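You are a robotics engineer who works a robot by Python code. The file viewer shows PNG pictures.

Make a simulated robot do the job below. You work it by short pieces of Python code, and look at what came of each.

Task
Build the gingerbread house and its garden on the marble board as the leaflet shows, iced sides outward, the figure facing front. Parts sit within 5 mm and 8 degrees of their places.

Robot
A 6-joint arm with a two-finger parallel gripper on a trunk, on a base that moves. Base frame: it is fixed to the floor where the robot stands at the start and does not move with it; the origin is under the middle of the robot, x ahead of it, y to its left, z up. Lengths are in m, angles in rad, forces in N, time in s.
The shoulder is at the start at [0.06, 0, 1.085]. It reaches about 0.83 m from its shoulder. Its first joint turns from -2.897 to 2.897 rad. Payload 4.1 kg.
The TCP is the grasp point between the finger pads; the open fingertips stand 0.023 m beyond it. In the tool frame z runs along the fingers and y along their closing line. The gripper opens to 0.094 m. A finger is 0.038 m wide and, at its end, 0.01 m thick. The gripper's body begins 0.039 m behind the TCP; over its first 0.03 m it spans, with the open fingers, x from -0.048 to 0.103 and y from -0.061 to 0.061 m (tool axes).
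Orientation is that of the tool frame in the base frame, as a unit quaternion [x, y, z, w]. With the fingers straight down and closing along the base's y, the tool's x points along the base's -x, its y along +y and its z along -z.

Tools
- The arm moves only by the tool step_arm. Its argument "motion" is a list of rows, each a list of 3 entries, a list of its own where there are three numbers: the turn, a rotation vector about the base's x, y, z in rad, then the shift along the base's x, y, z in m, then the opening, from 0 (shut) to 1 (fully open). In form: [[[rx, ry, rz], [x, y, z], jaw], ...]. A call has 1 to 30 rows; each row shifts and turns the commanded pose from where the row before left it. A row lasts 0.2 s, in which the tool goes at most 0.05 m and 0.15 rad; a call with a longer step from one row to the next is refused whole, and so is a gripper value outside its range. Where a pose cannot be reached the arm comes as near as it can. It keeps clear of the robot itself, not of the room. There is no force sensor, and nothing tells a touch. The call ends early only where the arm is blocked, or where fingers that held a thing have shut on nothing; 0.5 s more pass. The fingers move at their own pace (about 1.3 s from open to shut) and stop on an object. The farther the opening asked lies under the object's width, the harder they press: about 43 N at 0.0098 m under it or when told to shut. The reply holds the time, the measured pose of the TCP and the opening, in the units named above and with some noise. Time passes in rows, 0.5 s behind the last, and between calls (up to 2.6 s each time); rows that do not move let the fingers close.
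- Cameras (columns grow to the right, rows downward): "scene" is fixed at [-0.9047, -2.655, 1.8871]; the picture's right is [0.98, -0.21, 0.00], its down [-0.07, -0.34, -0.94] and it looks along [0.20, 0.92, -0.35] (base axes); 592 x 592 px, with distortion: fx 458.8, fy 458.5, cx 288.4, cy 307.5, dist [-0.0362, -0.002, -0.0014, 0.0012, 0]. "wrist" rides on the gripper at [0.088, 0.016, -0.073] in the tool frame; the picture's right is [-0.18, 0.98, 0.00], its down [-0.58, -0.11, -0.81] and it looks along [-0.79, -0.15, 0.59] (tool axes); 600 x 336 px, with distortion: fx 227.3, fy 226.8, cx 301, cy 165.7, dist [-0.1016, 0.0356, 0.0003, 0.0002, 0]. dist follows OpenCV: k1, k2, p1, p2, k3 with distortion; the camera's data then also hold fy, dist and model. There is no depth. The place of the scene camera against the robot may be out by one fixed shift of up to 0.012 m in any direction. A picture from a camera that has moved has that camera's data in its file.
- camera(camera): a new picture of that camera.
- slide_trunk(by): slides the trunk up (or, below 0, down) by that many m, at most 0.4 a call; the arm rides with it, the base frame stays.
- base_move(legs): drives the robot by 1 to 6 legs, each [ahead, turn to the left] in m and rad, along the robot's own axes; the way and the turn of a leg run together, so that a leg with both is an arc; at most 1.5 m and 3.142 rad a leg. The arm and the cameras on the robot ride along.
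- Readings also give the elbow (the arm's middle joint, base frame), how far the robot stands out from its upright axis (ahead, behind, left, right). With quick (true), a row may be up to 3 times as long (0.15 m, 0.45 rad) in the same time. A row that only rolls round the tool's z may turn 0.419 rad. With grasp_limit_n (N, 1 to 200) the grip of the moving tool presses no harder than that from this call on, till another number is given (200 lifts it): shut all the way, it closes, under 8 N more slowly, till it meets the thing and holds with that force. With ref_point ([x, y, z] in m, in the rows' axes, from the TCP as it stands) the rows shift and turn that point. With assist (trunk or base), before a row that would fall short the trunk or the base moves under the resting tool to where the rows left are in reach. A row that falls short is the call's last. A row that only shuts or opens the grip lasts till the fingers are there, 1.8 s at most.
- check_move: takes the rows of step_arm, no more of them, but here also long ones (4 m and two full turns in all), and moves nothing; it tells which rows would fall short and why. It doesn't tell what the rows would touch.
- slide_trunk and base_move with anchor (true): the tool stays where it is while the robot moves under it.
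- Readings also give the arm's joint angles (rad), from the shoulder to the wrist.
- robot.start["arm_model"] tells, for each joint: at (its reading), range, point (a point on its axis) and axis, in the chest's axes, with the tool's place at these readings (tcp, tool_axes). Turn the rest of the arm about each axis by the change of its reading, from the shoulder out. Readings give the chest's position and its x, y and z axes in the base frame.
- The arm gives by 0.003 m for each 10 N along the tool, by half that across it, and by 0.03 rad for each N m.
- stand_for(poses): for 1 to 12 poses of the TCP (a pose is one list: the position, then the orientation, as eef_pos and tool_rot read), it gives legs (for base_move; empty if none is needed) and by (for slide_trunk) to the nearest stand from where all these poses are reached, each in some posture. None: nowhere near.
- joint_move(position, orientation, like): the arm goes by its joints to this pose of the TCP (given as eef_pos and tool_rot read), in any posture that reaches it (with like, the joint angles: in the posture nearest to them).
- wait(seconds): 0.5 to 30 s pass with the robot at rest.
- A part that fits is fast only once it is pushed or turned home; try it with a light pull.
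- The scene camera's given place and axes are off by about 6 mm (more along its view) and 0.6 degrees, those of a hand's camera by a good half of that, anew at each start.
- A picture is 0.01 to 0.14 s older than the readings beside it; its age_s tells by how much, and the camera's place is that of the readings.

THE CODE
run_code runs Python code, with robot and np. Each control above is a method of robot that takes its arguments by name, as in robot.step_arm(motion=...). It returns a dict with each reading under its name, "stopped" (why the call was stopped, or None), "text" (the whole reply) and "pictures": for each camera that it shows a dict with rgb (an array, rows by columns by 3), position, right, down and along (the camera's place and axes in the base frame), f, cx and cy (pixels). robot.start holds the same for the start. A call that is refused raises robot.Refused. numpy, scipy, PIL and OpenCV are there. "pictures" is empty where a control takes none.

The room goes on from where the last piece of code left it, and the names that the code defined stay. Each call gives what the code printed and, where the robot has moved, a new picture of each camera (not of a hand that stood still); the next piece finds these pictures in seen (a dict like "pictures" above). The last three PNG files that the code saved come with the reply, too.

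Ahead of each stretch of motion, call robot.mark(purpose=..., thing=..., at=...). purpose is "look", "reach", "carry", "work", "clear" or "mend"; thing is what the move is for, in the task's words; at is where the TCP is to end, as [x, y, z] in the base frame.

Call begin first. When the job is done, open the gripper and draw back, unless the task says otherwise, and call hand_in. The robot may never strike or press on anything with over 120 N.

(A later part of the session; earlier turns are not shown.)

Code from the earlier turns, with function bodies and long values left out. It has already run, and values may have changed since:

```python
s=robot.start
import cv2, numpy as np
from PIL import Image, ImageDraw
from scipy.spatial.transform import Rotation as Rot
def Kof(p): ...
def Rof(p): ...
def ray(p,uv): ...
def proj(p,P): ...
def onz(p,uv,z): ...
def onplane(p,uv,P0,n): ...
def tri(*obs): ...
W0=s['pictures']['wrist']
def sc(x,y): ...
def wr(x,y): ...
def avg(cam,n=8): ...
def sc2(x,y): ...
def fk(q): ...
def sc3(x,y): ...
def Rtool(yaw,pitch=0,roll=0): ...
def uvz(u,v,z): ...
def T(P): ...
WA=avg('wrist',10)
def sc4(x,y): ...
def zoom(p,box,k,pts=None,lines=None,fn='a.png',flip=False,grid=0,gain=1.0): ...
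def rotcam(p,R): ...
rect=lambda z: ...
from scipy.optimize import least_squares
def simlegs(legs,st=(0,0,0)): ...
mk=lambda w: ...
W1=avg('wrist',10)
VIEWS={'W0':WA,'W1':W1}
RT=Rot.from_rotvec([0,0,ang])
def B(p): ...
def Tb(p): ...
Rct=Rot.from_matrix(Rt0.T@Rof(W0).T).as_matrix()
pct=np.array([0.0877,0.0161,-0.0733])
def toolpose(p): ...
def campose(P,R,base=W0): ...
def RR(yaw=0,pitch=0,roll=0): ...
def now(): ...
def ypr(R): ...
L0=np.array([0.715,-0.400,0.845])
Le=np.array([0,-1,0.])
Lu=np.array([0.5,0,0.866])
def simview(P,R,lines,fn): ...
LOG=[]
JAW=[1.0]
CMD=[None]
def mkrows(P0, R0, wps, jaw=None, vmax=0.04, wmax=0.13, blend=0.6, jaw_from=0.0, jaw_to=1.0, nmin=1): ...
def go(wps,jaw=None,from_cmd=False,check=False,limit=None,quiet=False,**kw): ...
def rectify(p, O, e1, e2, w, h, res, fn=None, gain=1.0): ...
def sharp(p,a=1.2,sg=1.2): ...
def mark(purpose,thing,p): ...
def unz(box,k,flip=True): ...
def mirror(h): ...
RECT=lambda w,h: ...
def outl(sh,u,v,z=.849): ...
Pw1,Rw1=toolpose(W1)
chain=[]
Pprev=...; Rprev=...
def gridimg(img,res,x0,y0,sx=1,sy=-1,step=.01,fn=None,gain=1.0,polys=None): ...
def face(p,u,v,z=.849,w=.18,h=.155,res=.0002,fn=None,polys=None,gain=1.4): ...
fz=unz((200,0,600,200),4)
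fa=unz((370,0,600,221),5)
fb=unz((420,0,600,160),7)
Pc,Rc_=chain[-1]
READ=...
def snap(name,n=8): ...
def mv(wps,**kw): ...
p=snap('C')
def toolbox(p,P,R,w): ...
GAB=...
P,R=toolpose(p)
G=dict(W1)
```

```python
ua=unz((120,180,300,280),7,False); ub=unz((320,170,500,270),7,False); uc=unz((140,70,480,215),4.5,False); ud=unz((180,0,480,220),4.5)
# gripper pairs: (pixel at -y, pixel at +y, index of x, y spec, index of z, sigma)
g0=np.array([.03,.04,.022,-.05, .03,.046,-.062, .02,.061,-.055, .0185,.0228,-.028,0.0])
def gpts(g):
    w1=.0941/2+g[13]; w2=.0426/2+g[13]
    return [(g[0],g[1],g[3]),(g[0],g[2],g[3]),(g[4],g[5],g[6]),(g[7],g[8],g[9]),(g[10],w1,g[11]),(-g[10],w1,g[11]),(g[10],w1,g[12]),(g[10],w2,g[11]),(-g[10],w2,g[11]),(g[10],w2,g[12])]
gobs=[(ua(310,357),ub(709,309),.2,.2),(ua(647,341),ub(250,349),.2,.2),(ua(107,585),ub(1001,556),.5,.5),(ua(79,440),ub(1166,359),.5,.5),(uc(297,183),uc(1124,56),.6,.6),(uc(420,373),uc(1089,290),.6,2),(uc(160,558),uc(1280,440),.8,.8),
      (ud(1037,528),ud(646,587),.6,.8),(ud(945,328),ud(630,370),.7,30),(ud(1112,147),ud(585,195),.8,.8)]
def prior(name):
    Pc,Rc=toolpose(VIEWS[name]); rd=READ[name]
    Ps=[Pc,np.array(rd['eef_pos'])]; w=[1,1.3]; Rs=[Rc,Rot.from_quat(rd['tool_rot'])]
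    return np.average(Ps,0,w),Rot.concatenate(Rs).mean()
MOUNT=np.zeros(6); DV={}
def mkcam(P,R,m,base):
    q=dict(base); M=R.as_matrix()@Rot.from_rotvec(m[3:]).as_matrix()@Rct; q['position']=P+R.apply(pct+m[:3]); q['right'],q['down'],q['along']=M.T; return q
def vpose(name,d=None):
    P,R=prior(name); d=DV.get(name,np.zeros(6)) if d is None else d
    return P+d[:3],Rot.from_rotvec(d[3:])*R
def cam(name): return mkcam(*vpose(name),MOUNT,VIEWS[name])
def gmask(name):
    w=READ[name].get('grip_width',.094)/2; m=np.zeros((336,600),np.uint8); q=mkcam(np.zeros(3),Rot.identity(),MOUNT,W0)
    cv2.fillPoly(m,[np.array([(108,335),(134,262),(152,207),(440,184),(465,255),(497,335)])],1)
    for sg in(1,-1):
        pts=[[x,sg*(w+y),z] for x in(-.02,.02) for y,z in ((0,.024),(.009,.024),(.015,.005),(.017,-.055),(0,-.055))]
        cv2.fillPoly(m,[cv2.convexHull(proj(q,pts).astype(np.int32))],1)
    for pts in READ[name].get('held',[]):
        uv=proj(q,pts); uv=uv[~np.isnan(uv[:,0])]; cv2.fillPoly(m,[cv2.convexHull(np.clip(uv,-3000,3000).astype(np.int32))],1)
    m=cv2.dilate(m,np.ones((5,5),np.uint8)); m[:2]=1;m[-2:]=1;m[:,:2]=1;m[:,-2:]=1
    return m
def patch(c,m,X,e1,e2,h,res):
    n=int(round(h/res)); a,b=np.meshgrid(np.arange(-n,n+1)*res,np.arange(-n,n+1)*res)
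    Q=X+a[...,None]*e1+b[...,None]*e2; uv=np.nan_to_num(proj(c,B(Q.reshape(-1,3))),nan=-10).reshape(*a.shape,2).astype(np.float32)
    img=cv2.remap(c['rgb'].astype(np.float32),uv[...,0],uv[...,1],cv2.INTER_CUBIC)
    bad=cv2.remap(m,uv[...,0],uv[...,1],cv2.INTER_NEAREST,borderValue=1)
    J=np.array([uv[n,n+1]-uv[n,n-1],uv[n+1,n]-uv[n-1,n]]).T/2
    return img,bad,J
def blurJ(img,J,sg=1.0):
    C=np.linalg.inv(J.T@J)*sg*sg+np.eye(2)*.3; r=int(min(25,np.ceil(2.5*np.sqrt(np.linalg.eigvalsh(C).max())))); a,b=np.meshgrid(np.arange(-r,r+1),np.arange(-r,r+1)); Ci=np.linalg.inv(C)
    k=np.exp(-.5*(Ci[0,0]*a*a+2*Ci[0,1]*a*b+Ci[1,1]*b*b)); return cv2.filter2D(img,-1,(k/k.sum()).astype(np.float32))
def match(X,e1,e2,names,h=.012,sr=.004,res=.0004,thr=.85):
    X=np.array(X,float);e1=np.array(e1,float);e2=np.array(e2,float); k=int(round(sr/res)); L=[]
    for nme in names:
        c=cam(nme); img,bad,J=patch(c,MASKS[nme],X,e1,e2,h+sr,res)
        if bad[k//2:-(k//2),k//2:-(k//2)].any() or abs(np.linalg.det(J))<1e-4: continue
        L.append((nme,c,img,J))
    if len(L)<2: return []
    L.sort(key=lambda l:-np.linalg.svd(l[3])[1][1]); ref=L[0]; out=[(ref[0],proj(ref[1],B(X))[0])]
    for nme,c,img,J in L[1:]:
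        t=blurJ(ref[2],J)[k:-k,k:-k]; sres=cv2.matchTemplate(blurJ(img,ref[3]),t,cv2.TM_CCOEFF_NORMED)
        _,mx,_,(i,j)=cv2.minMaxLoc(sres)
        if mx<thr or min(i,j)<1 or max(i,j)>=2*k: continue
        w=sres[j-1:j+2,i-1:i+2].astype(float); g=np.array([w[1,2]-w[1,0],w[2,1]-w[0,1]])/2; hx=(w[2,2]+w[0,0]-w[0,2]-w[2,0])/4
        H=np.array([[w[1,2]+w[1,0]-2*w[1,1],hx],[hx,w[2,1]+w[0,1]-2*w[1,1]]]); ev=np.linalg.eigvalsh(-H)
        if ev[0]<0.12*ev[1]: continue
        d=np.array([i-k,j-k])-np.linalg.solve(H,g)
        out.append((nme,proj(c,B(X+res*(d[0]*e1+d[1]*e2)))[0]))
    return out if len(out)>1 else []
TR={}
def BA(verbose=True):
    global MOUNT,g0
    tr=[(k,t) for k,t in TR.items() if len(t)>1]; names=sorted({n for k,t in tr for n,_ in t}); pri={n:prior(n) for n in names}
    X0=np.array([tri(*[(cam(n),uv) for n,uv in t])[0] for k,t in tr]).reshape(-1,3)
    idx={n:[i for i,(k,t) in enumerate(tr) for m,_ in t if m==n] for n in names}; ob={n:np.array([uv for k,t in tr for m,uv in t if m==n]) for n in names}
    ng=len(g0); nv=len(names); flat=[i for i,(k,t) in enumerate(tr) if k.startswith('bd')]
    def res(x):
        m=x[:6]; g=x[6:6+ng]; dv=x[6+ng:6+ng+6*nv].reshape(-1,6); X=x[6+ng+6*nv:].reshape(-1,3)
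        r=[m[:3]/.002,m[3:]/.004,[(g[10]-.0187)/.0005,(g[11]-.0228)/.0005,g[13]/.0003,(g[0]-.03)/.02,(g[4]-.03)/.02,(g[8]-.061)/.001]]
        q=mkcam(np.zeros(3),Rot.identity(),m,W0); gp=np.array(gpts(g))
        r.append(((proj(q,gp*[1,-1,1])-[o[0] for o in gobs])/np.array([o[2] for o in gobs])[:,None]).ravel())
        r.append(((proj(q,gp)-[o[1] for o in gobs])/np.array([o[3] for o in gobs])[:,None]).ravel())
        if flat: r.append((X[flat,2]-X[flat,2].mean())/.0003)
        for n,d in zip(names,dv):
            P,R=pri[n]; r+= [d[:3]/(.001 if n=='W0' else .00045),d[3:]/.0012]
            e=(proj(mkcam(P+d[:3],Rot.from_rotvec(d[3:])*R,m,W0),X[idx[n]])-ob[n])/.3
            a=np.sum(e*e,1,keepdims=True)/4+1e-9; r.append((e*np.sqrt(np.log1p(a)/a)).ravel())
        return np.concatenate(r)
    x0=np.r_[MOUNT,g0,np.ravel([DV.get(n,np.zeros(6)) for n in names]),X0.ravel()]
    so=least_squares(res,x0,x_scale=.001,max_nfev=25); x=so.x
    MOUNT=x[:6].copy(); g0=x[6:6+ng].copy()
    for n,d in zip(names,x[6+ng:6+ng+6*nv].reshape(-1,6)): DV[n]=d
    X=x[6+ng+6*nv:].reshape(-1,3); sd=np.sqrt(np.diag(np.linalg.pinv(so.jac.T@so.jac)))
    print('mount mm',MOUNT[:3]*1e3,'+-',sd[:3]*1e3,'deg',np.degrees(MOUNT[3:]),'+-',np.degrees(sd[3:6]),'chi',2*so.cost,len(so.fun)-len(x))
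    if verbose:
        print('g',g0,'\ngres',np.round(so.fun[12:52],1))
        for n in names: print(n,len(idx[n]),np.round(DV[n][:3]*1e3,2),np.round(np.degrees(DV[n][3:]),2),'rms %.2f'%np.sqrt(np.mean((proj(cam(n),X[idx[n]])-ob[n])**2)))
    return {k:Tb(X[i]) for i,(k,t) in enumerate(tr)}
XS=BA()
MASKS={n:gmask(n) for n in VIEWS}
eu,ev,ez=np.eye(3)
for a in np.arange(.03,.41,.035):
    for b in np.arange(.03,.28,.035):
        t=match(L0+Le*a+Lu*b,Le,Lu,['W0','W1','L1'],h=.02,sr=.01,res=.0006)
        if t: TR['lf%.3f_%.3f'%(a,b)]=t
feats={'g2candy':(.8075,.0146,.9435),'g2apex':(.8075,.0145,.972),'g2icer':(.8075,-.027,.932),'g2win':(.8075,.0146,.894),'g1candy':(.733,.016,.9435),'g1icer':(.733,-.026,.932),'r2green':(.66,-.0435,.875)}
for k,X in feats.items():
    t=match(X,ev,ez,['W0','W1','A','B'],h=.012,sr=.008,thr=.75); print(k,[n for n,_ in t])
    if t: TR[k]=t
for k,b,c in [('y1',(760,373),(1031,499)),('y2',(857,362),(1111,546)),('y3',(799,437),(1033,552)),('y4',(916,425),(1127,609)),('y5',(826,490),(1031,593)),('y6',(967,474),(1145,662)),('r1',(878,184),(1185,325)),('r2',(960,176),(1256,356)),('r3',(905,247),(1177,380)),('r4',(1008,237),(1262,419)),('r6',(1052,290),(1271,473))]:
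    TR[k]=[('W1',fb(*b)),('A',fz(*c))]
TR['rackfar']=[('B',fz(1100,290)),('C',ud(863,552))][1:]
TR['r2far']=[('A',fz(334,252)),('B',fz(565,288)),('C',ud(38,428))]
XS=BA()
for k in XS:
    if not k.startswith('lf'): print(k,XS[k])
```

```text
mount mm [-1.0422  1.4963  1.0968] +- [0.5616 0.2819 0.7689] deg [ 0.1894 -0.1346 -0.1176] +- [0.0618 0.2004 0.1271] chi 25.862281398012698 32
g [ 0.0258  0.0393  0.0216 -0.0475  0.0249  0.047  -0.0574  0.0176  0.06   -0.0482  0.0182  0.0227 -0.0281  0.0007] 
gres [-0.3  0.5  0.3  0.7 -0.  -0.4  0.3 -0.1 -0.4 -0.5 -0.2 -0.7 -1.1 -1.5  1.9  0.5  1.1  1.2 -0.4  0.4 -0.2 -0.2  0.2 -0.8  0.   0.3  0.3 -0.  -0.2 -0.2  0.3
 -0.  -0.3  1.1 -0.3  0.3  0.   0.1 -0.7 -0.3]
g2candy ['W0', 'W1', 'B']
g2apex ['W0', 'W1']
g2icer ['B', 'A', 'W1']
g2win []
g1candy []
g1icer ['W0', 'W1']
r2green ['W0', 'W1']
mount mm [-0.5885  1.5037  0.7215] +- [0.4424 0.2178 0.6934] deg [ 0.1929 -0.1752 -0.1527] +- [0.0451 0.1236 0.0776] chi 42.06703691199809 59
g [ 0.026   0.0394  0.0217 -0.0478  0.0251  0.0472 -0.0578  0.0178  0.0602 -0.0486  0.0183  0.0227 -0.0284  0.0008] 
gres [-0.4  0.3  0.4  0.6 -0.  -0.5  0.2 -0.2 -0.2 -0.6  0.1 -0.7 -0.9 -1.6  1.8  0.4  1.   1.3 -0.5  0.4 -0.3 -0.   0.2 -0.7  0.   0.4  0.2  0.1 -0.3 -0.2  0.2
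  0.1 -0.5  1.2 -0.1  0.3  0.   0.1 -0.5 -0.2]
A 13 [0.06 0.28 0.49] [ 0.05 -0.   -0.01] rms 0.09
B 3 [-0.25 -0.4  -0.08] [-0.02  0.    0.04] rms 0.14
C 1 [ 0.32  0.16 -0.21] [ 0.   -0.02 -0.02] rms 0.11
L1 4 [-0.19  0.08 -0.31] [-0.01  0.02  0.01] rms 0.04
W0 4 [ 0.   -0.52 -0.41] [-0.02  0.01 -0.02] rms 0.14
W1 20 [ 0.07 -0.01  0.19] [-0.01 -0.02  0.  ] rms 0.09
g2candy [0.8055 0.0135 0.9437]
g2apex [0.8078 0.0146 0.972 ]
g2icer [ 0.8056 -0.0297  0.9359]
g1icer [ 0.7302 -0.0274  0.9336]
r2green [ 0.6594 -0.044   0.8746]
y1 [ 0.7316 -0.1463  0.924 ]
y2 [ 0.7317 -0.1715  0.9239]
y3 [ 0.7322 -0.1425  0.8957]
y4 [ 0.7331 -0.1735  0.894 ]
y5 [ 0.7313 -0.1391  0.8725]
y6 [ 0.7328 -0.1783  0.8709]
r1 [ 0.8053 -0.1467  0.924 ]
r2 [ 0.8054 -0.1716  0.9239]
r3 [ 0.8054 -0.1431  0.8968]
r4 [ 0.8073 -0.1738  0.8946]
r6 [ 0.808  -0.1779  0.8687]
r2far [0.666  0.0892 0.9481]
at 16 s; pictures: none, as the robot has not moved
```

```python
SH=dict(th=.007,gw=.075,gap=.134,gs0=.0505,gs1=.0595,gsb=.040,ge=.055,get=.066,ts=.040,tw=.010,tl=.013,tp=.004,
        rw=.075,rh=.098,hx=.049,hs=.040,hw=.005,hh=.007, ww=.075,wh=.078,wx=.049,wsw=.0045,wsh=.040)
q2=np.sqrt(.5)
def shp(kind,S):
    if kind=='gable':
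        t=lambda s_,n_:(q2*(s_+n_),S['gap']+q2*(n_-s_))
        return [mirror([(S['gw'],0),(S['gw'],S['ge']),(.064,S['get']),(S['gs1'],.058),(S['gs1'],S['gsb']),(S['gs0'],S['gsb']),(S['gs0'],S['gap']-S['gs0']),
            t(S['ts']+S['tw']/2,0),t(S['ts']+S['tw']/2,S['tl']),t(S['ts']+.002,S['tl']+S['tp']),t(S['ts']-.002,S['tl']+S['tp']),t(S['ts']-S['tw']/2,S['tl']),t(S['ts']-S['tw']/2,0),(1e-5,S['gap'])])]
    if kind=='roof':
        h=lambda x:np.array([(x-S['hw'],-S['hh']),(x-S['hw'],S['hh']),(x+S['hw'],S['hh']),(x+S['hw'],-S['hh']),(x-S['hw'],-S['hh'])])+[0,S['rh']-S['hs']]
        return [mirror([(S['rw'],0),(S['rw'],S['rh'])]),h(S['hx']),h(-S['hx'])]
    if kind=='wall':
        x,w=S['wx'],S['wsw']
        return [mirror([(x-w-.003,0),(x-w,.006),(x-w,S['wsh']),(x+w,S['wsh']),(x+w,.006),(x+w+.003,0),(S['ww'],0),(S['ww'],S['wh'])])]
    return EXTRA[kind](S)
EXTRA={}
# part pose: u,v,z of the bottom middle, yaw, lean, roll (deg). local x = thickness (iced side is -x), y = width, z = up
OB={'G2':['gable',[.8113,.0145,.849,0,0,0]],'G1':['gable',[.7365,.015,.849,0,0,0]],'R2':['roof',[.6625,.015,.849,0,0,0]],'R1':['roof',[.588,.015,.849,0,0,0]],'S2':['wall',[.514,.015,.849,0,0,0]],'S1':['wall',[.44,.015,.849,0,0,0]]}
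def opose(x): return np.array(x[:3],float),Rot.from_euler('ZYX',x[3:6],degrees=True)
def ovec(P,R): return list(P)+list(R.as_euler('ZYX',degrees=True))
def thick(kind,S): return S.get('th_'+kind,S['th'])
def edges(kind,S):
    E=[];h=thick(kind,S)/2
    for pl in shp(kind,S):
        d=np.diff(pl,axis=0); nn=np.stack([np.zeros(len(d)),d[:,1],-d[:,0]],1); nn/=np.linalg.norm(nn,axis=1,keepdims=True)+1e-12
        for i in range(len(d)):
            for sg in(-1,1): E.append([[sg*h,*pl[i]],[sg*h,*pl[i+1]],[sg,0,0],nn[i]])
            E.append([[-h,*pl[i]],[h,*pl[i]],nn[i-1],nn[i]])
    return np.array(E,float)
def raster(kind,S):
    m=np.zeros((800,800),np.uint8)
    for i,pl in enumerate(shp(kind,S)): cv2.fillPoly(m,[np.round((pl+[.1,.02])/.00025).astype(np.int32)],int(i==0))
    return cv2.erode(m,np.ones((5,5),np.uint8))
def hidden(o,X,objs,S):
    hid=np.zeros(len(X),bool)
    for kind,x in objs:
        P,R=opose(x); a=R.inv().apply(X-P); b=R.inv().apply(o-P); d=b-a; h=thick(kind,S)/2-.0001; m=raster(kind,S)
        lo=np.array([-h,-.08,0]);hi=np.array([h,.08,.15]); t1=(lo-a)/(d+1e-12); t2=(hi-a)/(d+1e-12)
        ta=np.maximum(np.minimum(t1,t2).max(1),0); tb=np.minimum(np.maximum(t1,t2).min(1),1); ok=tb>ta
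        for f in np.linspace(0,1,20):
            q=a+d*(ta+(tb-ta)*f)[:,None]; ij=np.clip(np.round((q[:,1:]+[.1,.02])/.00025),0,799).astype(int); hid|=ok&(m[ij[:,1],ij[:,0]]>0)
    return hid
def samples(n,key,objs,S,step=.003,crease=False,zmin=.011,c=None):
    kind,x=objs[key]; c=c or cam(n); o=Tb(c['position']); P,R=opose(x); E=edges(kind,S); I=[];F=[]
    ol=R.inv().apply(o-P)
    for i,e in enumerate(E):
        f1=(ol-e[0])@e[2]>0; f2=(ol-e[0])@e[3]>0; L=np.linalg.norm(e[1]-e[0])
        if L>.002 and (f1!=f2 or (crease and f1 and f2)):
            k=max(1,int(L/step)); I+=[i]*k; F+=list((np.arange(k)+.5)/k)
    I=np.array(I);F=np.array(F); Xl=E[I,0]+(E[I,1]-E[I,0])*F[:,None]; X=P+R.apply(Xl); uv=proj(c,B(X))
    cz=(B(X)-c['position'])@Rof(c).T
    ok=(~np.isnan(uv[:,0]))&(Xl[:,2]>zmin)&(np.hypot(cz[:,0],cz[:,1])<1.8*cz[:,2]); uv=np.nan_to_num(uv); ok&=(uv[:,0]>2)&(uv[:,0]<597)&(uv[:,1]>2)&(uv[:,1]<333)
    ij=np.clip(np.round(uv),0,[599,335]).astype(int); ok&=MASKS[n][ij[:,1],ij[:,0]]==0; ok&=~hidden(o,X,objs.values(),S)
    d=R.apply(E[I,1]-E[I,0]); d/=np.linalg.norm(d,axis=1,keepdims=True); t=np.nan_to_num(proj(c,B(X+d*1e-4)))-uv; t/=np.linalg.norm(t,axis=1,keepdims=True)+1e-12
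    return I[ok],F[ok],X[ok],uv[ok],np.stack([t[:,1],-t[:,0]],1)[ok]
def findedge(img,uv,nr,sr,gmin=3.0):
    ss=np.arange(-sr-.5,sr+.51,.25); Q=(uv[:,None]+nr[:,None]*ss[None,:,None]).astype(np.float32)
    pr=cv2.remap(cv2.GaussianBlur(img.astype(np.float32),(0,0),.6),Q[...,0],Q[...,1],cv2.INTER_CUBIC,borderMode=cv2.BORDER_REPLICATE)
    g=np.linalg.norm(pr[:,4:]-pr[:,:-4],axis=2); sc_=ss[2:-2]; off=np.full(len(uv),np.nan)
    for i in range(len(uv)):
        pk=[j for j in range(1,len(sc_)-1) if g[i,j]>=g[i,j-1] and g[i,j]>g[i,j+1] and g[i,j]>gmin]
        if pk:
            j=max(pk,key=lambda j:g[i,j]*np.exp(-.5*(sc_[j]/sr)**2)); off[i]=sc_[j]+.25*.5*(g[i,j-1]-g[i,j+1])/(g[i,j-1]-2*g[i,j]+g[i,j+1])
    return off
def fit(keys,names,shape=(),sig=(.004,.004,.002,1.5,2,.3),srs=(4,2.5,1.5),objs=None,zmin=.011,show=True):
    objs=OB if objs is None else objs; x00=np.r_[np.ravel([objs[k][1] for k in keys]),[SH[a] for a in shape]]; sg=np.r_[np.tile(sig,len(keys)),[.003]*len(shape)]; x=x00.copy()
    def unpack(x):
        S=dict(SH); S.update(zip(shape,x[6*len(keys):])); return {k:x[6*i:6*i+6] for i,k in enumerate(keys)},S
    cams={n:cam(n) for n in names}
    for sr in srs:
        obs=[]
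        for n in names:
            for k in keys:
                I,F,X,uv,nr=samples(n,k,objs,SH,zmin=zmin)
                if not len(I): continue
                off=findedge(VIEWS[n]['rgb'],uv,nr,sr); ok=~np.isnan(off)
                if ok.any(): obs.append((n,k,I[ok],F[ok],uv[ok]+nr[ok]*off[ok,None],nr[ok]))
        def res(z,raw=False):
            po,S=unpack(x00+z*sg); r=[z]; Es={kd:edges(kd,S) for kd in {objs[k][0] for k in keys}}
            for n,k,I,F,uv,nr in obs:
                E=Es[objs[k][0]]; P,R=opose(po[k]); e=np.sum((proj(cams[n],B(P+R.apply(E[I,0]+(E[I,1]-E[I,0])*F[:,None])))-uv)*nr,1)
                a=(e/.5)**2+1e-9; r.append(e if raw else e/.7*np.sqrt(np.log1p(a)/a))
            return r[1:] if raw else np.concatenate(r)
        so=least_squares(res,(x-x00)/sg,max_nfev=20); x=x00+so.x*sg; po,S=unpack(x); SH.update(S)
        for k in keys: objs[k][1]=list(po[k])
    sd=np.sqrt(np.diag(np.linalg.inv(so.jac.T@so.jac)))*sg
    if show:
        rr=res(so.x,True)
        for i,k in enumerate(keys): print(k,np.round(po[k][:3]*1e3,1),np.round(po[k][3:],2),'sd',np.round(sd[6*i:6*i+3]*1e3,1),np.round(sd[6*i+3:6*i+6],2),[(o[0],len(e),round(float(np.median(abs(e))),2)) for o,e in zip(obs,rr) if o[1]==k])
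        if shape: print({a:(round(SH[a]*1e3,1),round(b*1e3,1)) for a,b in zip(shape,sd[6*len(keys):])}.__repr__().replace('np.float64',''))
def over(n,box,k,fn,objs=None,flip=True,gain=1.3,lines=None,crease=False):
    objs=OB if objs is None else objs; c=cam(n); im=zoom(sharp(c,.6),box,k,fn=None,gain=gain,lines=[B(l) for l in lines or []]); d=ImageDraw.Draw(im)
    for key in objs:
        for uv in samples(n,key,objs,SH,step=.002,crease=crease,zmin=-1)[3]:
            x,y=(uv[0]-box[0]+.5)*k-.5,(uv[1]-box[1]+.5)*k-.5; d.rectangle((x-.5,y-.5,x+.5,y+.5),fill=(0,255,255))
    (im.rotate(180) if flip else im).save(fn)
MASKS={n:gmask(n) for n in VIEWS}
fit(['G2','G1','R2','R1','S2','S1'],['W0','W1','A','B','C'],shape=('th','gw','gap','gs0','ge','get','ts','tw','tl','rw','rh','ww','wh'),srs=(5,4,2.5,1.5))
over('B',(240,0,600,180),4.3,'a.png'); over('C',(240,0,600,180),4.3,'b.png'); over('W0',(420,0,600,220),5,'c.png')
```

```text
G2 [809.8  16.  850.5] [-0.27  0.05 -0.05] sd [0.3 0.4 0.8] [0.11 0.16 0.18] [('W0', 52, 0.25), ('W1', 123, 0.28), ('A', 67, 0.24), ('B', 133, 0.29), ('C', 70, 0.56)]
G1 [735.9  15.  850. ] [-0.24  0.28 -0.32] sd [0.2 0.3 0.8] [0.09 0.13 0.16] [('W0', 116, 0.51), ('W1', 59, 0.26), ('A', 3, 0.15), ('B', 64, 0.31), ('C', 75, 0.21)]
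R2 [662.5  15.4 849.3] [-0.   -0.02 -0.3 ] sd [0.2 0.2 1.3] [0.06 0.12 0.14] [('W0', 111, 0.4), ('W1', 39, 0.2), ('A', 121, 0.27), ('B', 77, 0.2), ('C', 71, 0.28)]
R1 [588.9  16.  849.3] [ 0.03 -0.12 -0.08] sd [0.2 0.2 1.3] [0.08 0.17 0.14] [('W0', 94, 0.22), ('A', 46, 0.16), ('B', 61, 0.22), ('C', 45, 0.32)]
S2 [513.6  14.6 848.8] [ 0.68 -1.61 -0.07] sd [1.9 1.6 1.6] [0.43 0.94 0.28] [('W0', 80, 0.23)]
S1 [441.7  15.3 849.8] [-0.6  -0.37 -0.  ] sd [1.7 1.6 1.7] [0.76 0.77 0.29] [('W0', 57, 0.14)]
{'th': ((6.6), (0.1)), 'gw': ((74.2), (0.3)), 'gap': ((134.3), (0.8)), 'gs0': ((51.0), (0.2)), 'ge': ((53.4), (1.1)), 'get': ((67.0), (0.9)), 'ts': ((40.4), (0.2)), 'tw': ((11.4), (0.3)), 'tl': ((10.4), (0.2)), 'rw': ((74.3), (0.1)), 'rh': ((99.2), (1.3)), 'ww': ((73.7), (0.4)), 'wh': ((79.5), (1.2))}
at 16 s; pictures: a.png, b.png, c.png
```

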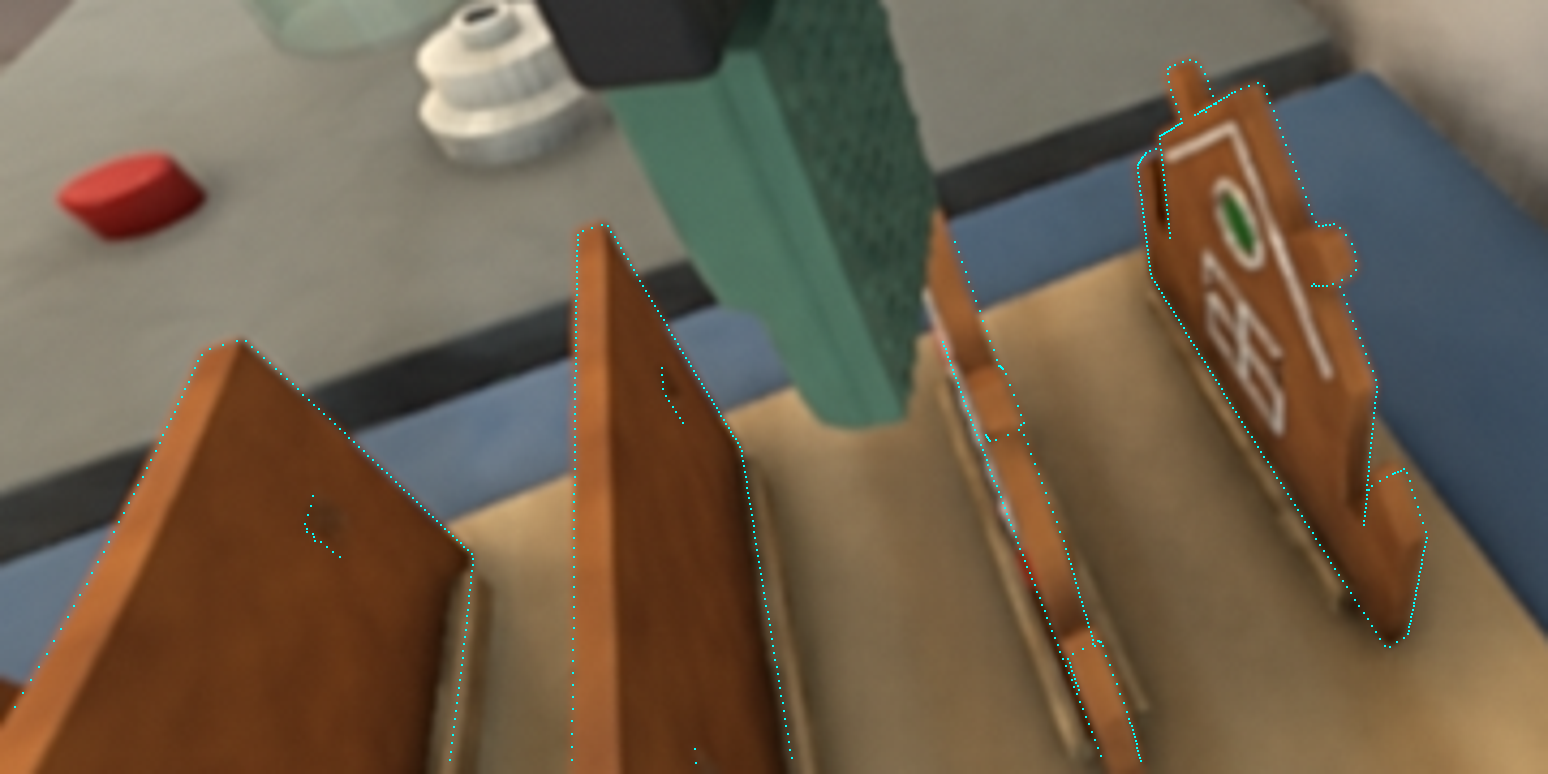

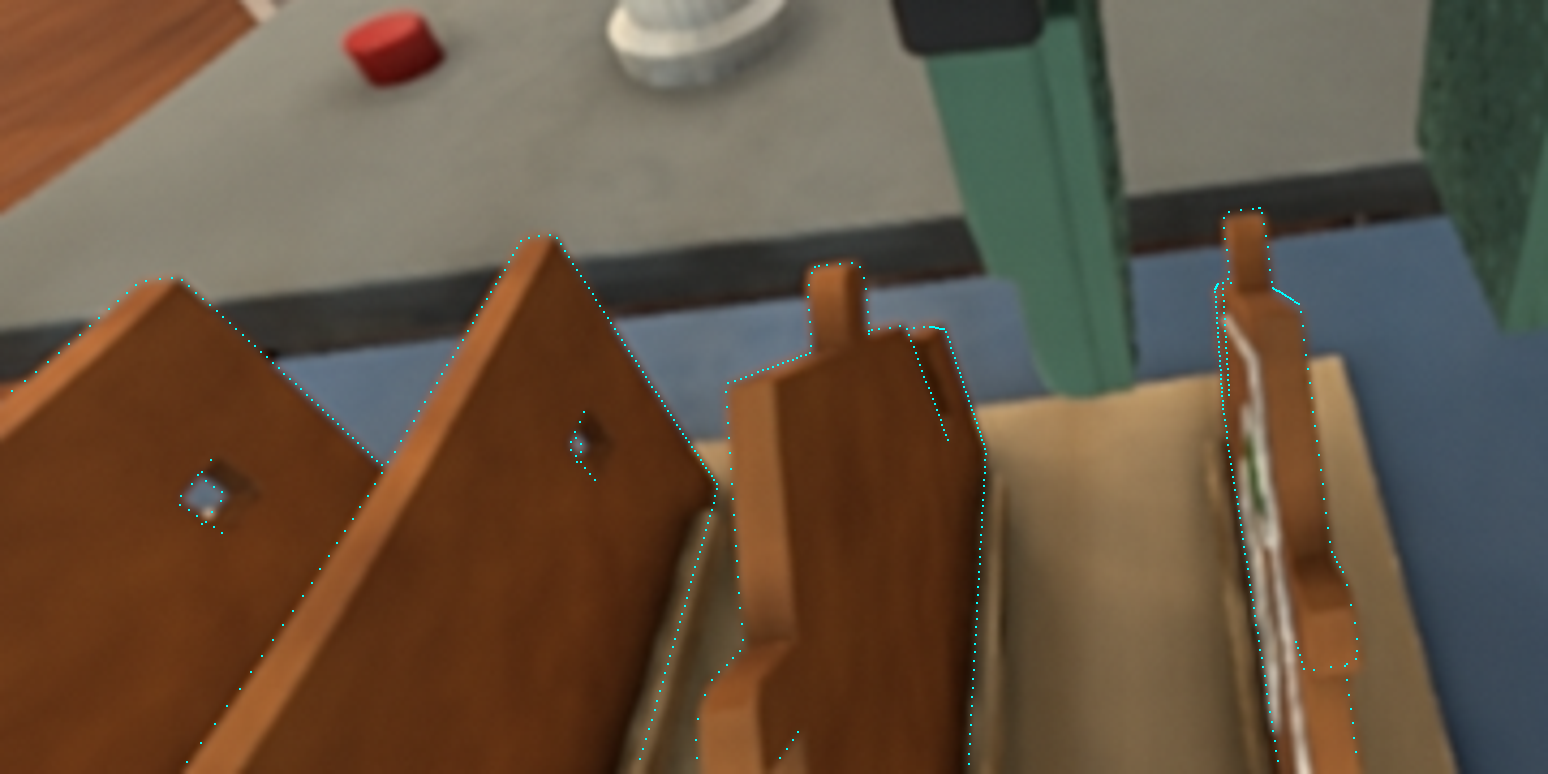

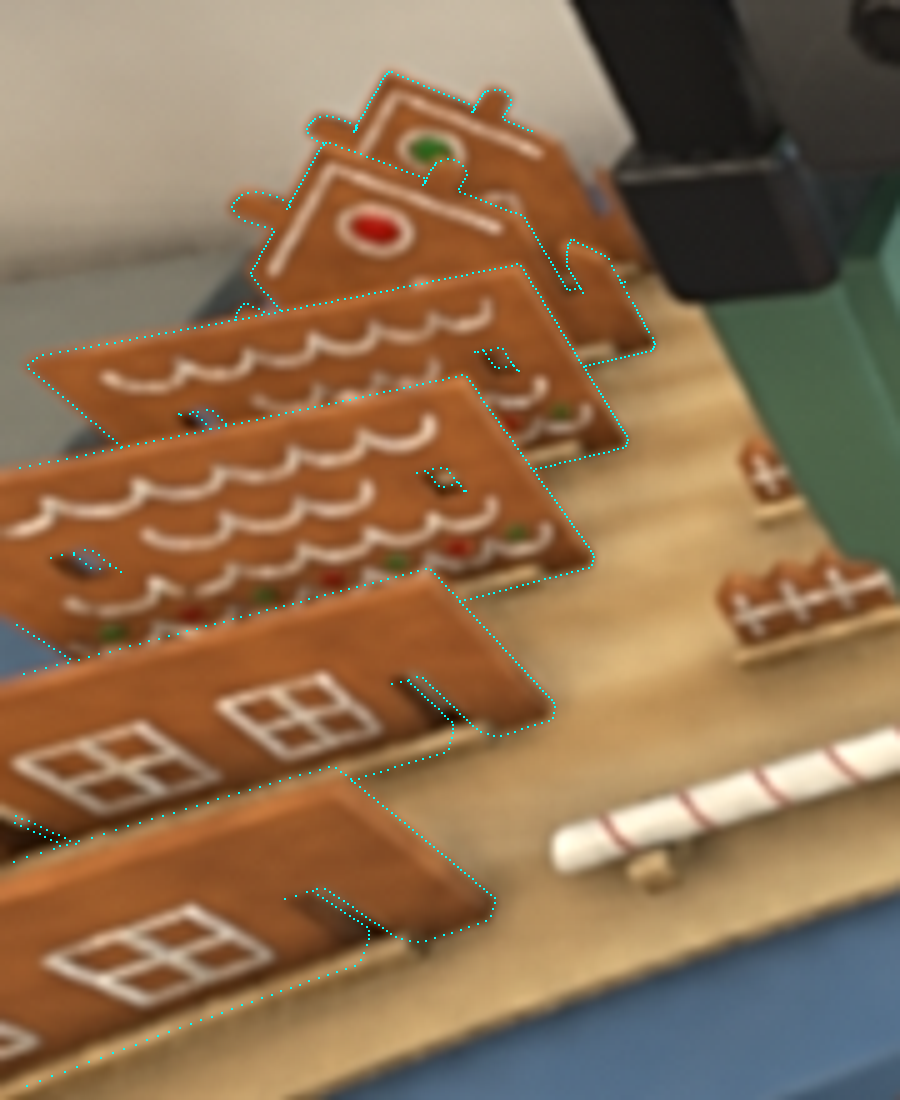

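```python
def run(rows,limit=None,target=None):
    for i in range(0,len(rows),30):
        a=dict(motion=rows[i:i+30])
        if limit is not None: a['grasp_limit_n']=limit
        r=robot.step_arm(**a)
        if r['stopped']: print('STOPPED',r['stopped']); break
    JAW[0]=rows[-1][2]
    if target is not None: CMD[0]=(B(target[0]),target[1])
    p=robot.camera(camera='wrist')['pictures']['wrist']; P,R=toolpose(p)
    LOG.append(({k:v for k,v in r.items() if k!='pictures'},{k:v for k,v in p.items() if k!='rgb'},CMD[0]))
    C=Tb(CMD[0][0])
    print('rows',len(rows),'t',r['clock'],'cmd',C,'cam err',np.round((Tb(P)-C)*1e3,1),'eef err',np.round((Tb(r['eef_pos'])-C)*1e3,1),'ypr',np.round(ypr(R),2),np.round(ypr(Rot.from_quat(r['tool_rot'])),2),'grip',r['grip_width'],'q',r['joint angles'],'trunk',r['trunk travel left (down, up)'][1])
    return r
def mv(wps,jaw=None,then=None,first=None,limit=None,**kw):
    rows=[]
    if first is not None: rows.append([[0,0,0],[0,0,0],float(first)]); JAW[0]=first
    if wps: rows+=mkrows(*CMD[0],wps,jaw,**kw)
    if then is not None: rows.append([[0,0,0],[0,0,0],float(then)])
    return run(rows,limit,wps[-1] if wps else None)
def chk(wps,**kw): go(wps,from_cmd=True,check=True,**kw)
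def snap(name,n=8):
    VIEWS[name]=avg('wrist',n); READ[name]=dict(LOG[-1][0]); READ[name]['cmd']=CMD[0]; MASKS[name]=gmask(name); return VIEWS[name]
mv([([.8096,.0162,.9775],RR(90))],jaw=.22,then=0,limit=20,vmax=.02); snap('D')
over('D',(180,0,480,220),4.5,'a.png')
```

```text
rows 5 t 18.0 cmd [0.8096 0.0162 0.9775] cam err [1.3 0.7 1.8] eef err [-0.5 -0.7  1.3] ypr [89.95  0.07 -0.06] [90.03  0.34  0.13] grip 0.0064 q [-0.374, 1.119, 0.0, 0.81, 0.003, 1.213, -1.192] trunk 0.025
at 18 s; pictures: scene, wrist, a.png
```

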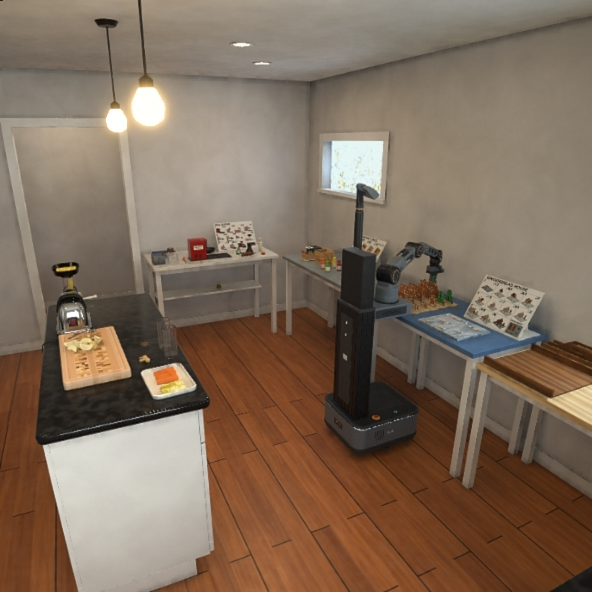

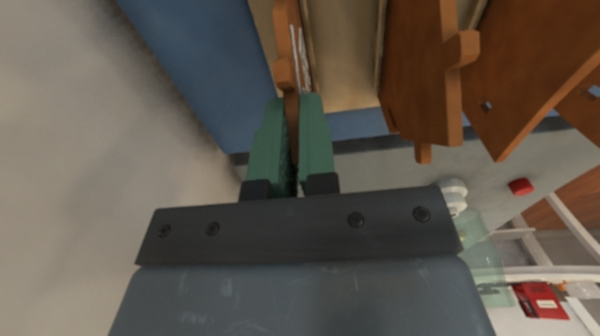

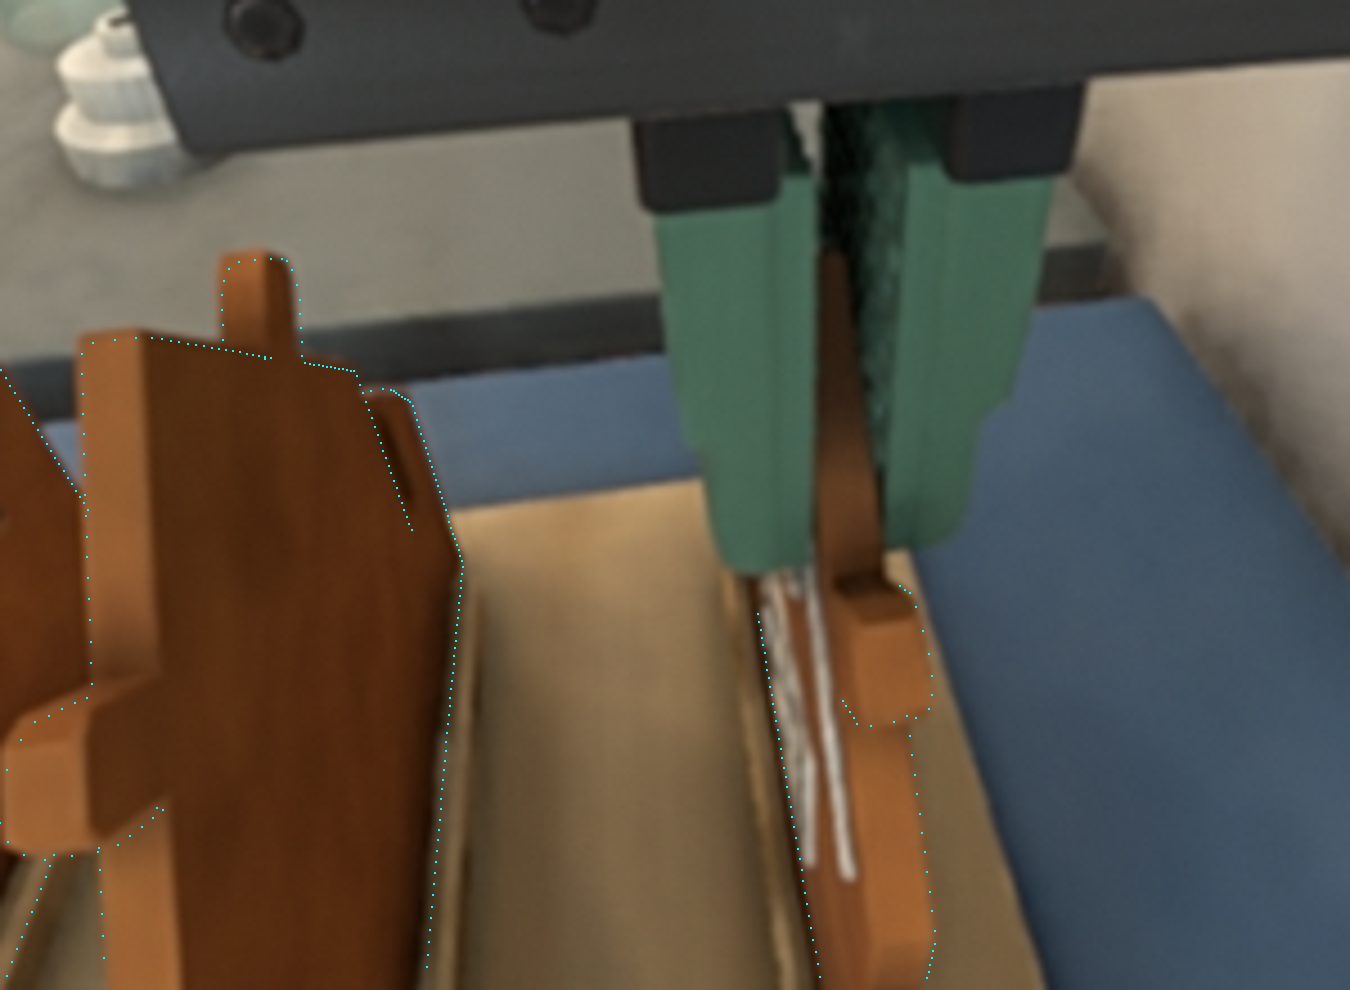

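```python
def fitview(n,keys,objs=None,srs=(3,2,1.5),sp=.0006,sr_=.0015,zmin=.011):
    objs=OB if objs is None else objs; P0,R0=prior(n); d=DV.get(n,np.zeros(6)); sg=np.array([sp]*3+[sr_]*3)
    for sr in srs:
        Xs=[];U_=[];N=[]
        for k in keys:
            I,F,X,uv,nr=samples(n,k,objs,SH,zmin=zmin)
            if not len(I): continue
            off=findedge(VIEWS[n]['rgb'],uv,nr,sr); ok=~np.isnan(off); Xs.append(X[ok]);U_.append(uv[ok]+nr[ok]*off[ok,None]);N.append(nr[ok])
        Xs,U_,N=map(np.concatenate,(Xs,U_,N))
        def res(z):
            d=z*sg; e=np.sum((proj(mkcam(P0+d[:3],Rot.from_rotvec(d[3:])*R0,MOUNT,W0),B(Xs))-U_)*N,1); a=(e/.5)**2+1e-9
            return np.r_[z,e/.9*np.sqrt(np.log1p(a)/a)]
        d=least_squares(res,d/sg).x*sg; DV[n]=d
    print(n,'view shift mm',np.round(Tb(d[:3])*1e3,2),np.round(np.degrees(Tb(d[3:])),2),len(Xs))
def tpose(n):
    P,R=vpose(n); return Tb(P),RT.inv()*R
def inhand(n,key):
    P,R=tpose(n); Po,Ro=opose(OB[key][1]); return R.inv().apply(Po-P),R.inv()*Ro
def held(n,key,H):
    P,R=tpose(n); OB[key][1]=ovec(P+R.apply(H[0]),R*H[1])
def toolfor(x,H):
    Po,Ro=opose(x); R=Ro*H[1].inv(); return Po-R.apply(H[0]),RT*R
def setheld(n,key,H):
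    E=edges(OB[key][0],SH); X=np.concatenate([E[:,0]+(E[:,1]-E[:,0])*f for f in(0,.25,.5,.75)]); READ[n]['held']=[H[0]+H[1].apply(X)]; MASKS[n]=gmask(n)
fitview('D',['G1','R2','R1']); G2rack=list(OB['G2'][1]); fit(['G2'],['D'],sig=(.001,.0005,.0005,1,1,.2),srs=(2.5,1.5))
H=inhand('D','G2'); print(H[0],H[1].as_euler('ZYX',degrees=True))
path=[([.8096,.0162,1.01],RR(90),.025),([.808,.005,1.085],RR(90)),([.79,-.13,1.115],RR(75)),([.70,-.27,1.11],RR(5)),([.625,-.385,1.065],RR(-62))]
chk(path+[([.608,-.445,1.018],RR(-90))])
```

```text
D view shift mm [ 0.31 -0.74 -0.5 ] [-0.04  0.04  0.01] 164
G2 [809.6  15.6 850.2] [-0.41  0.31  0.14] sd [0.8 0.4 0.5] [0.66 0.33 0.16] [('D', 17, 0.23)]
[0.0002 0.0004 0.1283] [-89.5895  -0.2358 179.9704]
30 every row is in reach
at 18 s; pictures: scene, wrist
```

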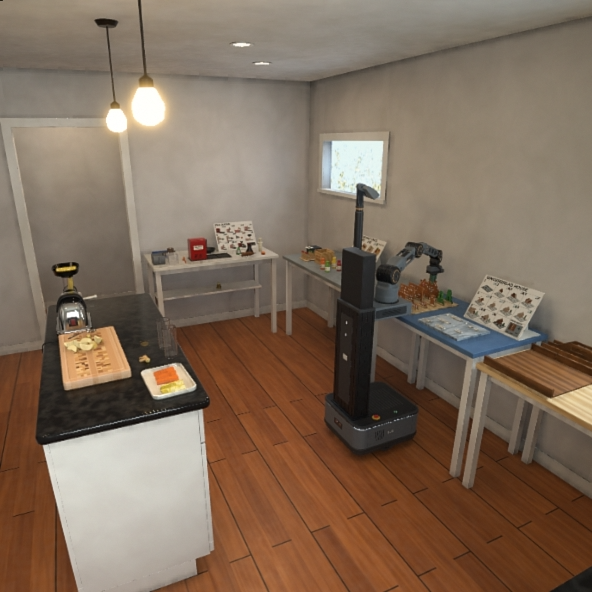

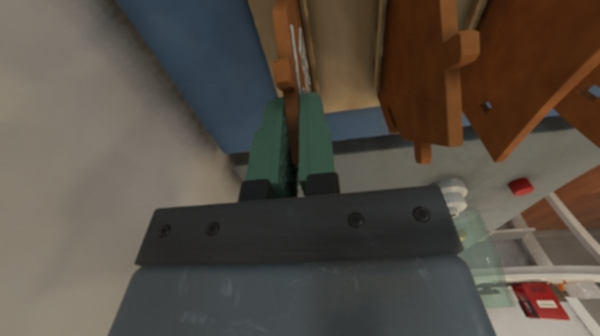

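```python
mark('carry','back gable',[.608,-.445,.983])
path[-1]=([.618,-.385,1.06],RR(-70))
mv(path); snap('E'); setheld('E','G2',H)
mv([([.608,-.445,1.015],RR(-90))]); snap('F'); setheld('F','G2',H)
zoom(sharp(VIEWS['E'],.7),(0,0,500,200),3.2,flip=True,fn='a.png')
zoom(sharp(VIEWS['F'],.7),(0,0,500,200),3.2,flip=True,fn='b.png')
```

```text
rows 28 t 24.1 cmd [ 0.618 -0.385  1.06 ] cam err [ 1.  -0.1  1.6] eef err [0.6 0.1 1.3] ypr [-69.78   0.01  -0.01] [-69.63   0.1    0.05] grip 0.0063 q [0.417, 0.335, 0.0, 1.904, 0.0, 0.901, 0.806] trunk 0.025
rows 4 t 25.4 cmd [ 0.608 -0.445  1.015] cam err [-0.2  0.  -0.4] eef err [-1.5 -0.8  0.8] ypr [-89.86   0.04  -0.15] [-90.06   0.23  -0.11] grip 0.0063 q [0.55, 0.466, 0.0, 1.862, -0.005, 0.813, 1.028] trunk 0.025
at 25 s; pictures: scene, wrist, a.png, b.png
```

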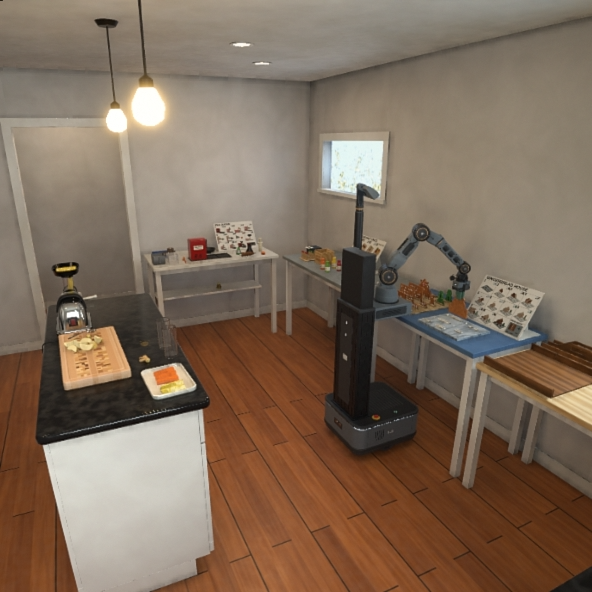

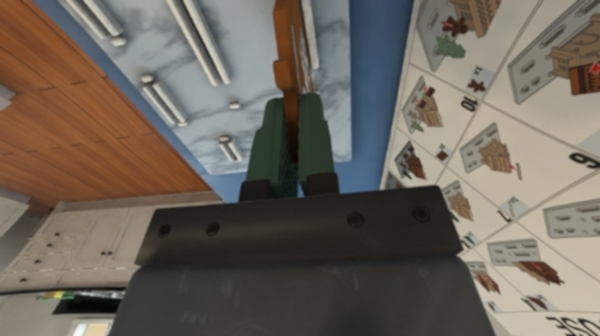

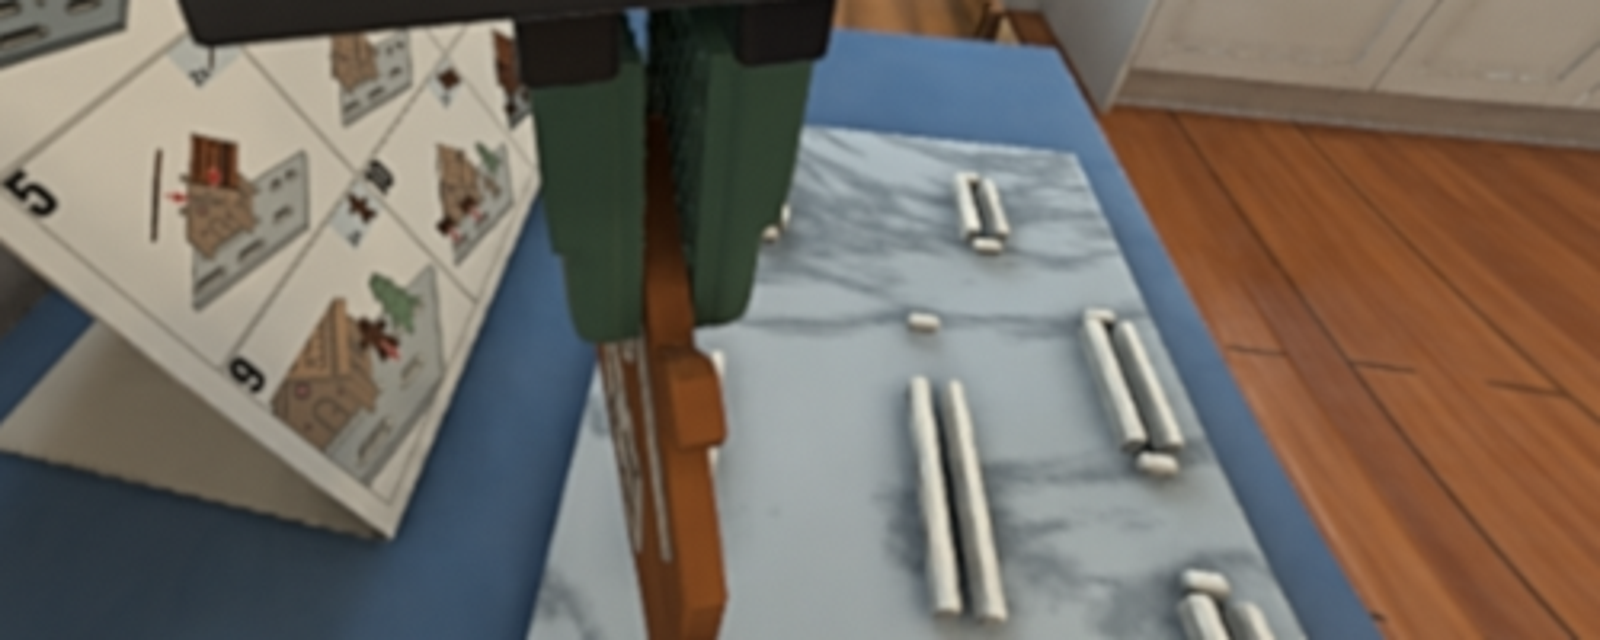

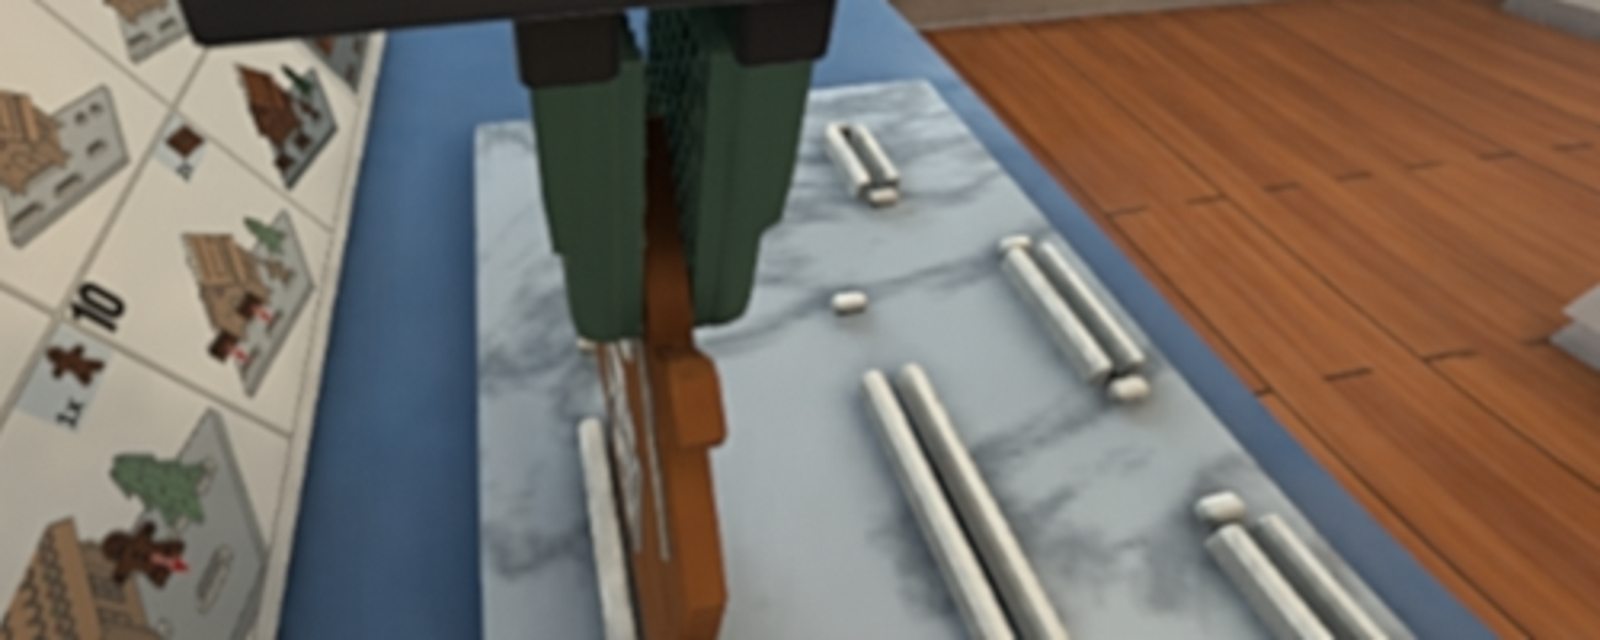

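```python
lf=np.array([XS[k] for k in XS if k.startswith('lf')]); print(lf, (lf-L0)@np.cross(Le,Lu))
def boardtracks(names,zb):
    for k in [k for k in TR if k.startswith('bd')]: del TR[k]
    bead=[(.609,-.525,-.365),(.511,-.525,-.365),(.584,-.652,-.568),(.47,-.64,-.57),(.427,-.545,-.46),(.427,-.43,-.345)]
    for a in np.arange(.415,.645,.016):
        for b in np.arange(-.655,-.35,.018):
            if any(abs(a-u_)<.026 and v0-.02<b<v1+.02 for u_,v0,v1 in bead): continue
            t=match([a,b,zb],eu,ev,names,h=.014,sr=.005,res=.0005,thr=.9)
            if t: TR['bd%.3f_%.3f'%(a,b)]=t
boardtracks(['W0','W1','E','F'],.855)
for a in np.arange(.03,.41,.03):
    for b in np.arange(.03,.28,.03):
        t=match(L0+Le*a+Lu*b,Le,Lu,['W0','W1','L1','E','F'],h=.016,sr=.007,res=.0005)
        if t: TR['lf%.3f_%.3f'%(a,b)]=t
print(len(TR))
XS=BA()
bd=np.array([XS[k] for k in XS if k.startswith('bd')]); print(len(bd),bd[:,2].mean())
def top(n,z,u0=.665,v0=-.33,w=.35,h=.28,res=.00025,fn=None,polys=None):
    img=rectify(sharp(cam(n),.7),[u0,v0,z],[0,-1,0],[-1,0,0],w,h,res)
    return gridimg(img,res,v0,u0,-1,-1,fn=fn,gain=1.1,polys=polys)
top('W1',.861,fn='a.png',h=.16);top('E',.861,fn='b.png');top('W0',.861,fn='c.png')
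```

```text
[[ 0.8025 -0.4627  0.9903]
 [ 0.8023 -0.4984  0.9905]
 [ 0.7677 -0.6049  0.9284]
 [ 0.803  -0.6404  0.9902]] [-0.0032 -0.0028 -0.0039 -0.0036]
107
mount mm [-0.3079  1.6123 -0.2234] +- [0.3382 0.1918 0.5687] deg [ 0.1785 -0.0329 -0.1493] +- [0.0407 0.0731 0.0682] chi 137.10421212057702 228
g [ 0.026   0.0397  0.0218 -0.0485  0.025   0.0475 -0.0585  0.0178  0.0606 -0.0492  0.0184  0.0225 -0.0289  0.001 ] 
gres [-0.4  0.5  0.4  0.7 -0.  -0.4  0.1 -0.   0.1 -0.6  0.2 -0.7 -0.9 -1.6  1.7  0.4  0.9  1.4 -0.8  0.5 -0.3 -0.2  0.2 -0.8  0.   0.3  0.1  0.  -0.9 -0.1  0.1
  0.1 -0.8  1.2 -0.   0.3  0.   0.1 -0.4 -0.3]
A 13 [-0.08  0.38  0.38] [ 0.05  0.01 -0.01] rms 0.07
B 3 [-0.42 -0.3  -0.07] [-0.02  0.01  0.04] rms 0.15
C 1 [ 0.29  0.19 -0.14] [ 0.   -0.02 -0.02] rms 0.10
E 44 [-0.22 -0.17 -0.23] [ 0.05  0.   -0.03] rms 0.16
F 55 [0.91 0.11 0.16] [-0.04 -0.02  0.04] rms 0.14
L1 19 [-0.69  0.01 -0.28] [-0.01  0.03  0.03] rms 0.08
W0 24 [ 0.95 -0.18 -0.64] [-0.03  0.02  0.  ] rms 0.42
W1 78 [ 0.   -0.19  0.3 ] [-0.03 -0.02 -0.05] rms 0.09
40 0.8571740444456275
at 25 s; pictures: a.png, b.png, c.png
```

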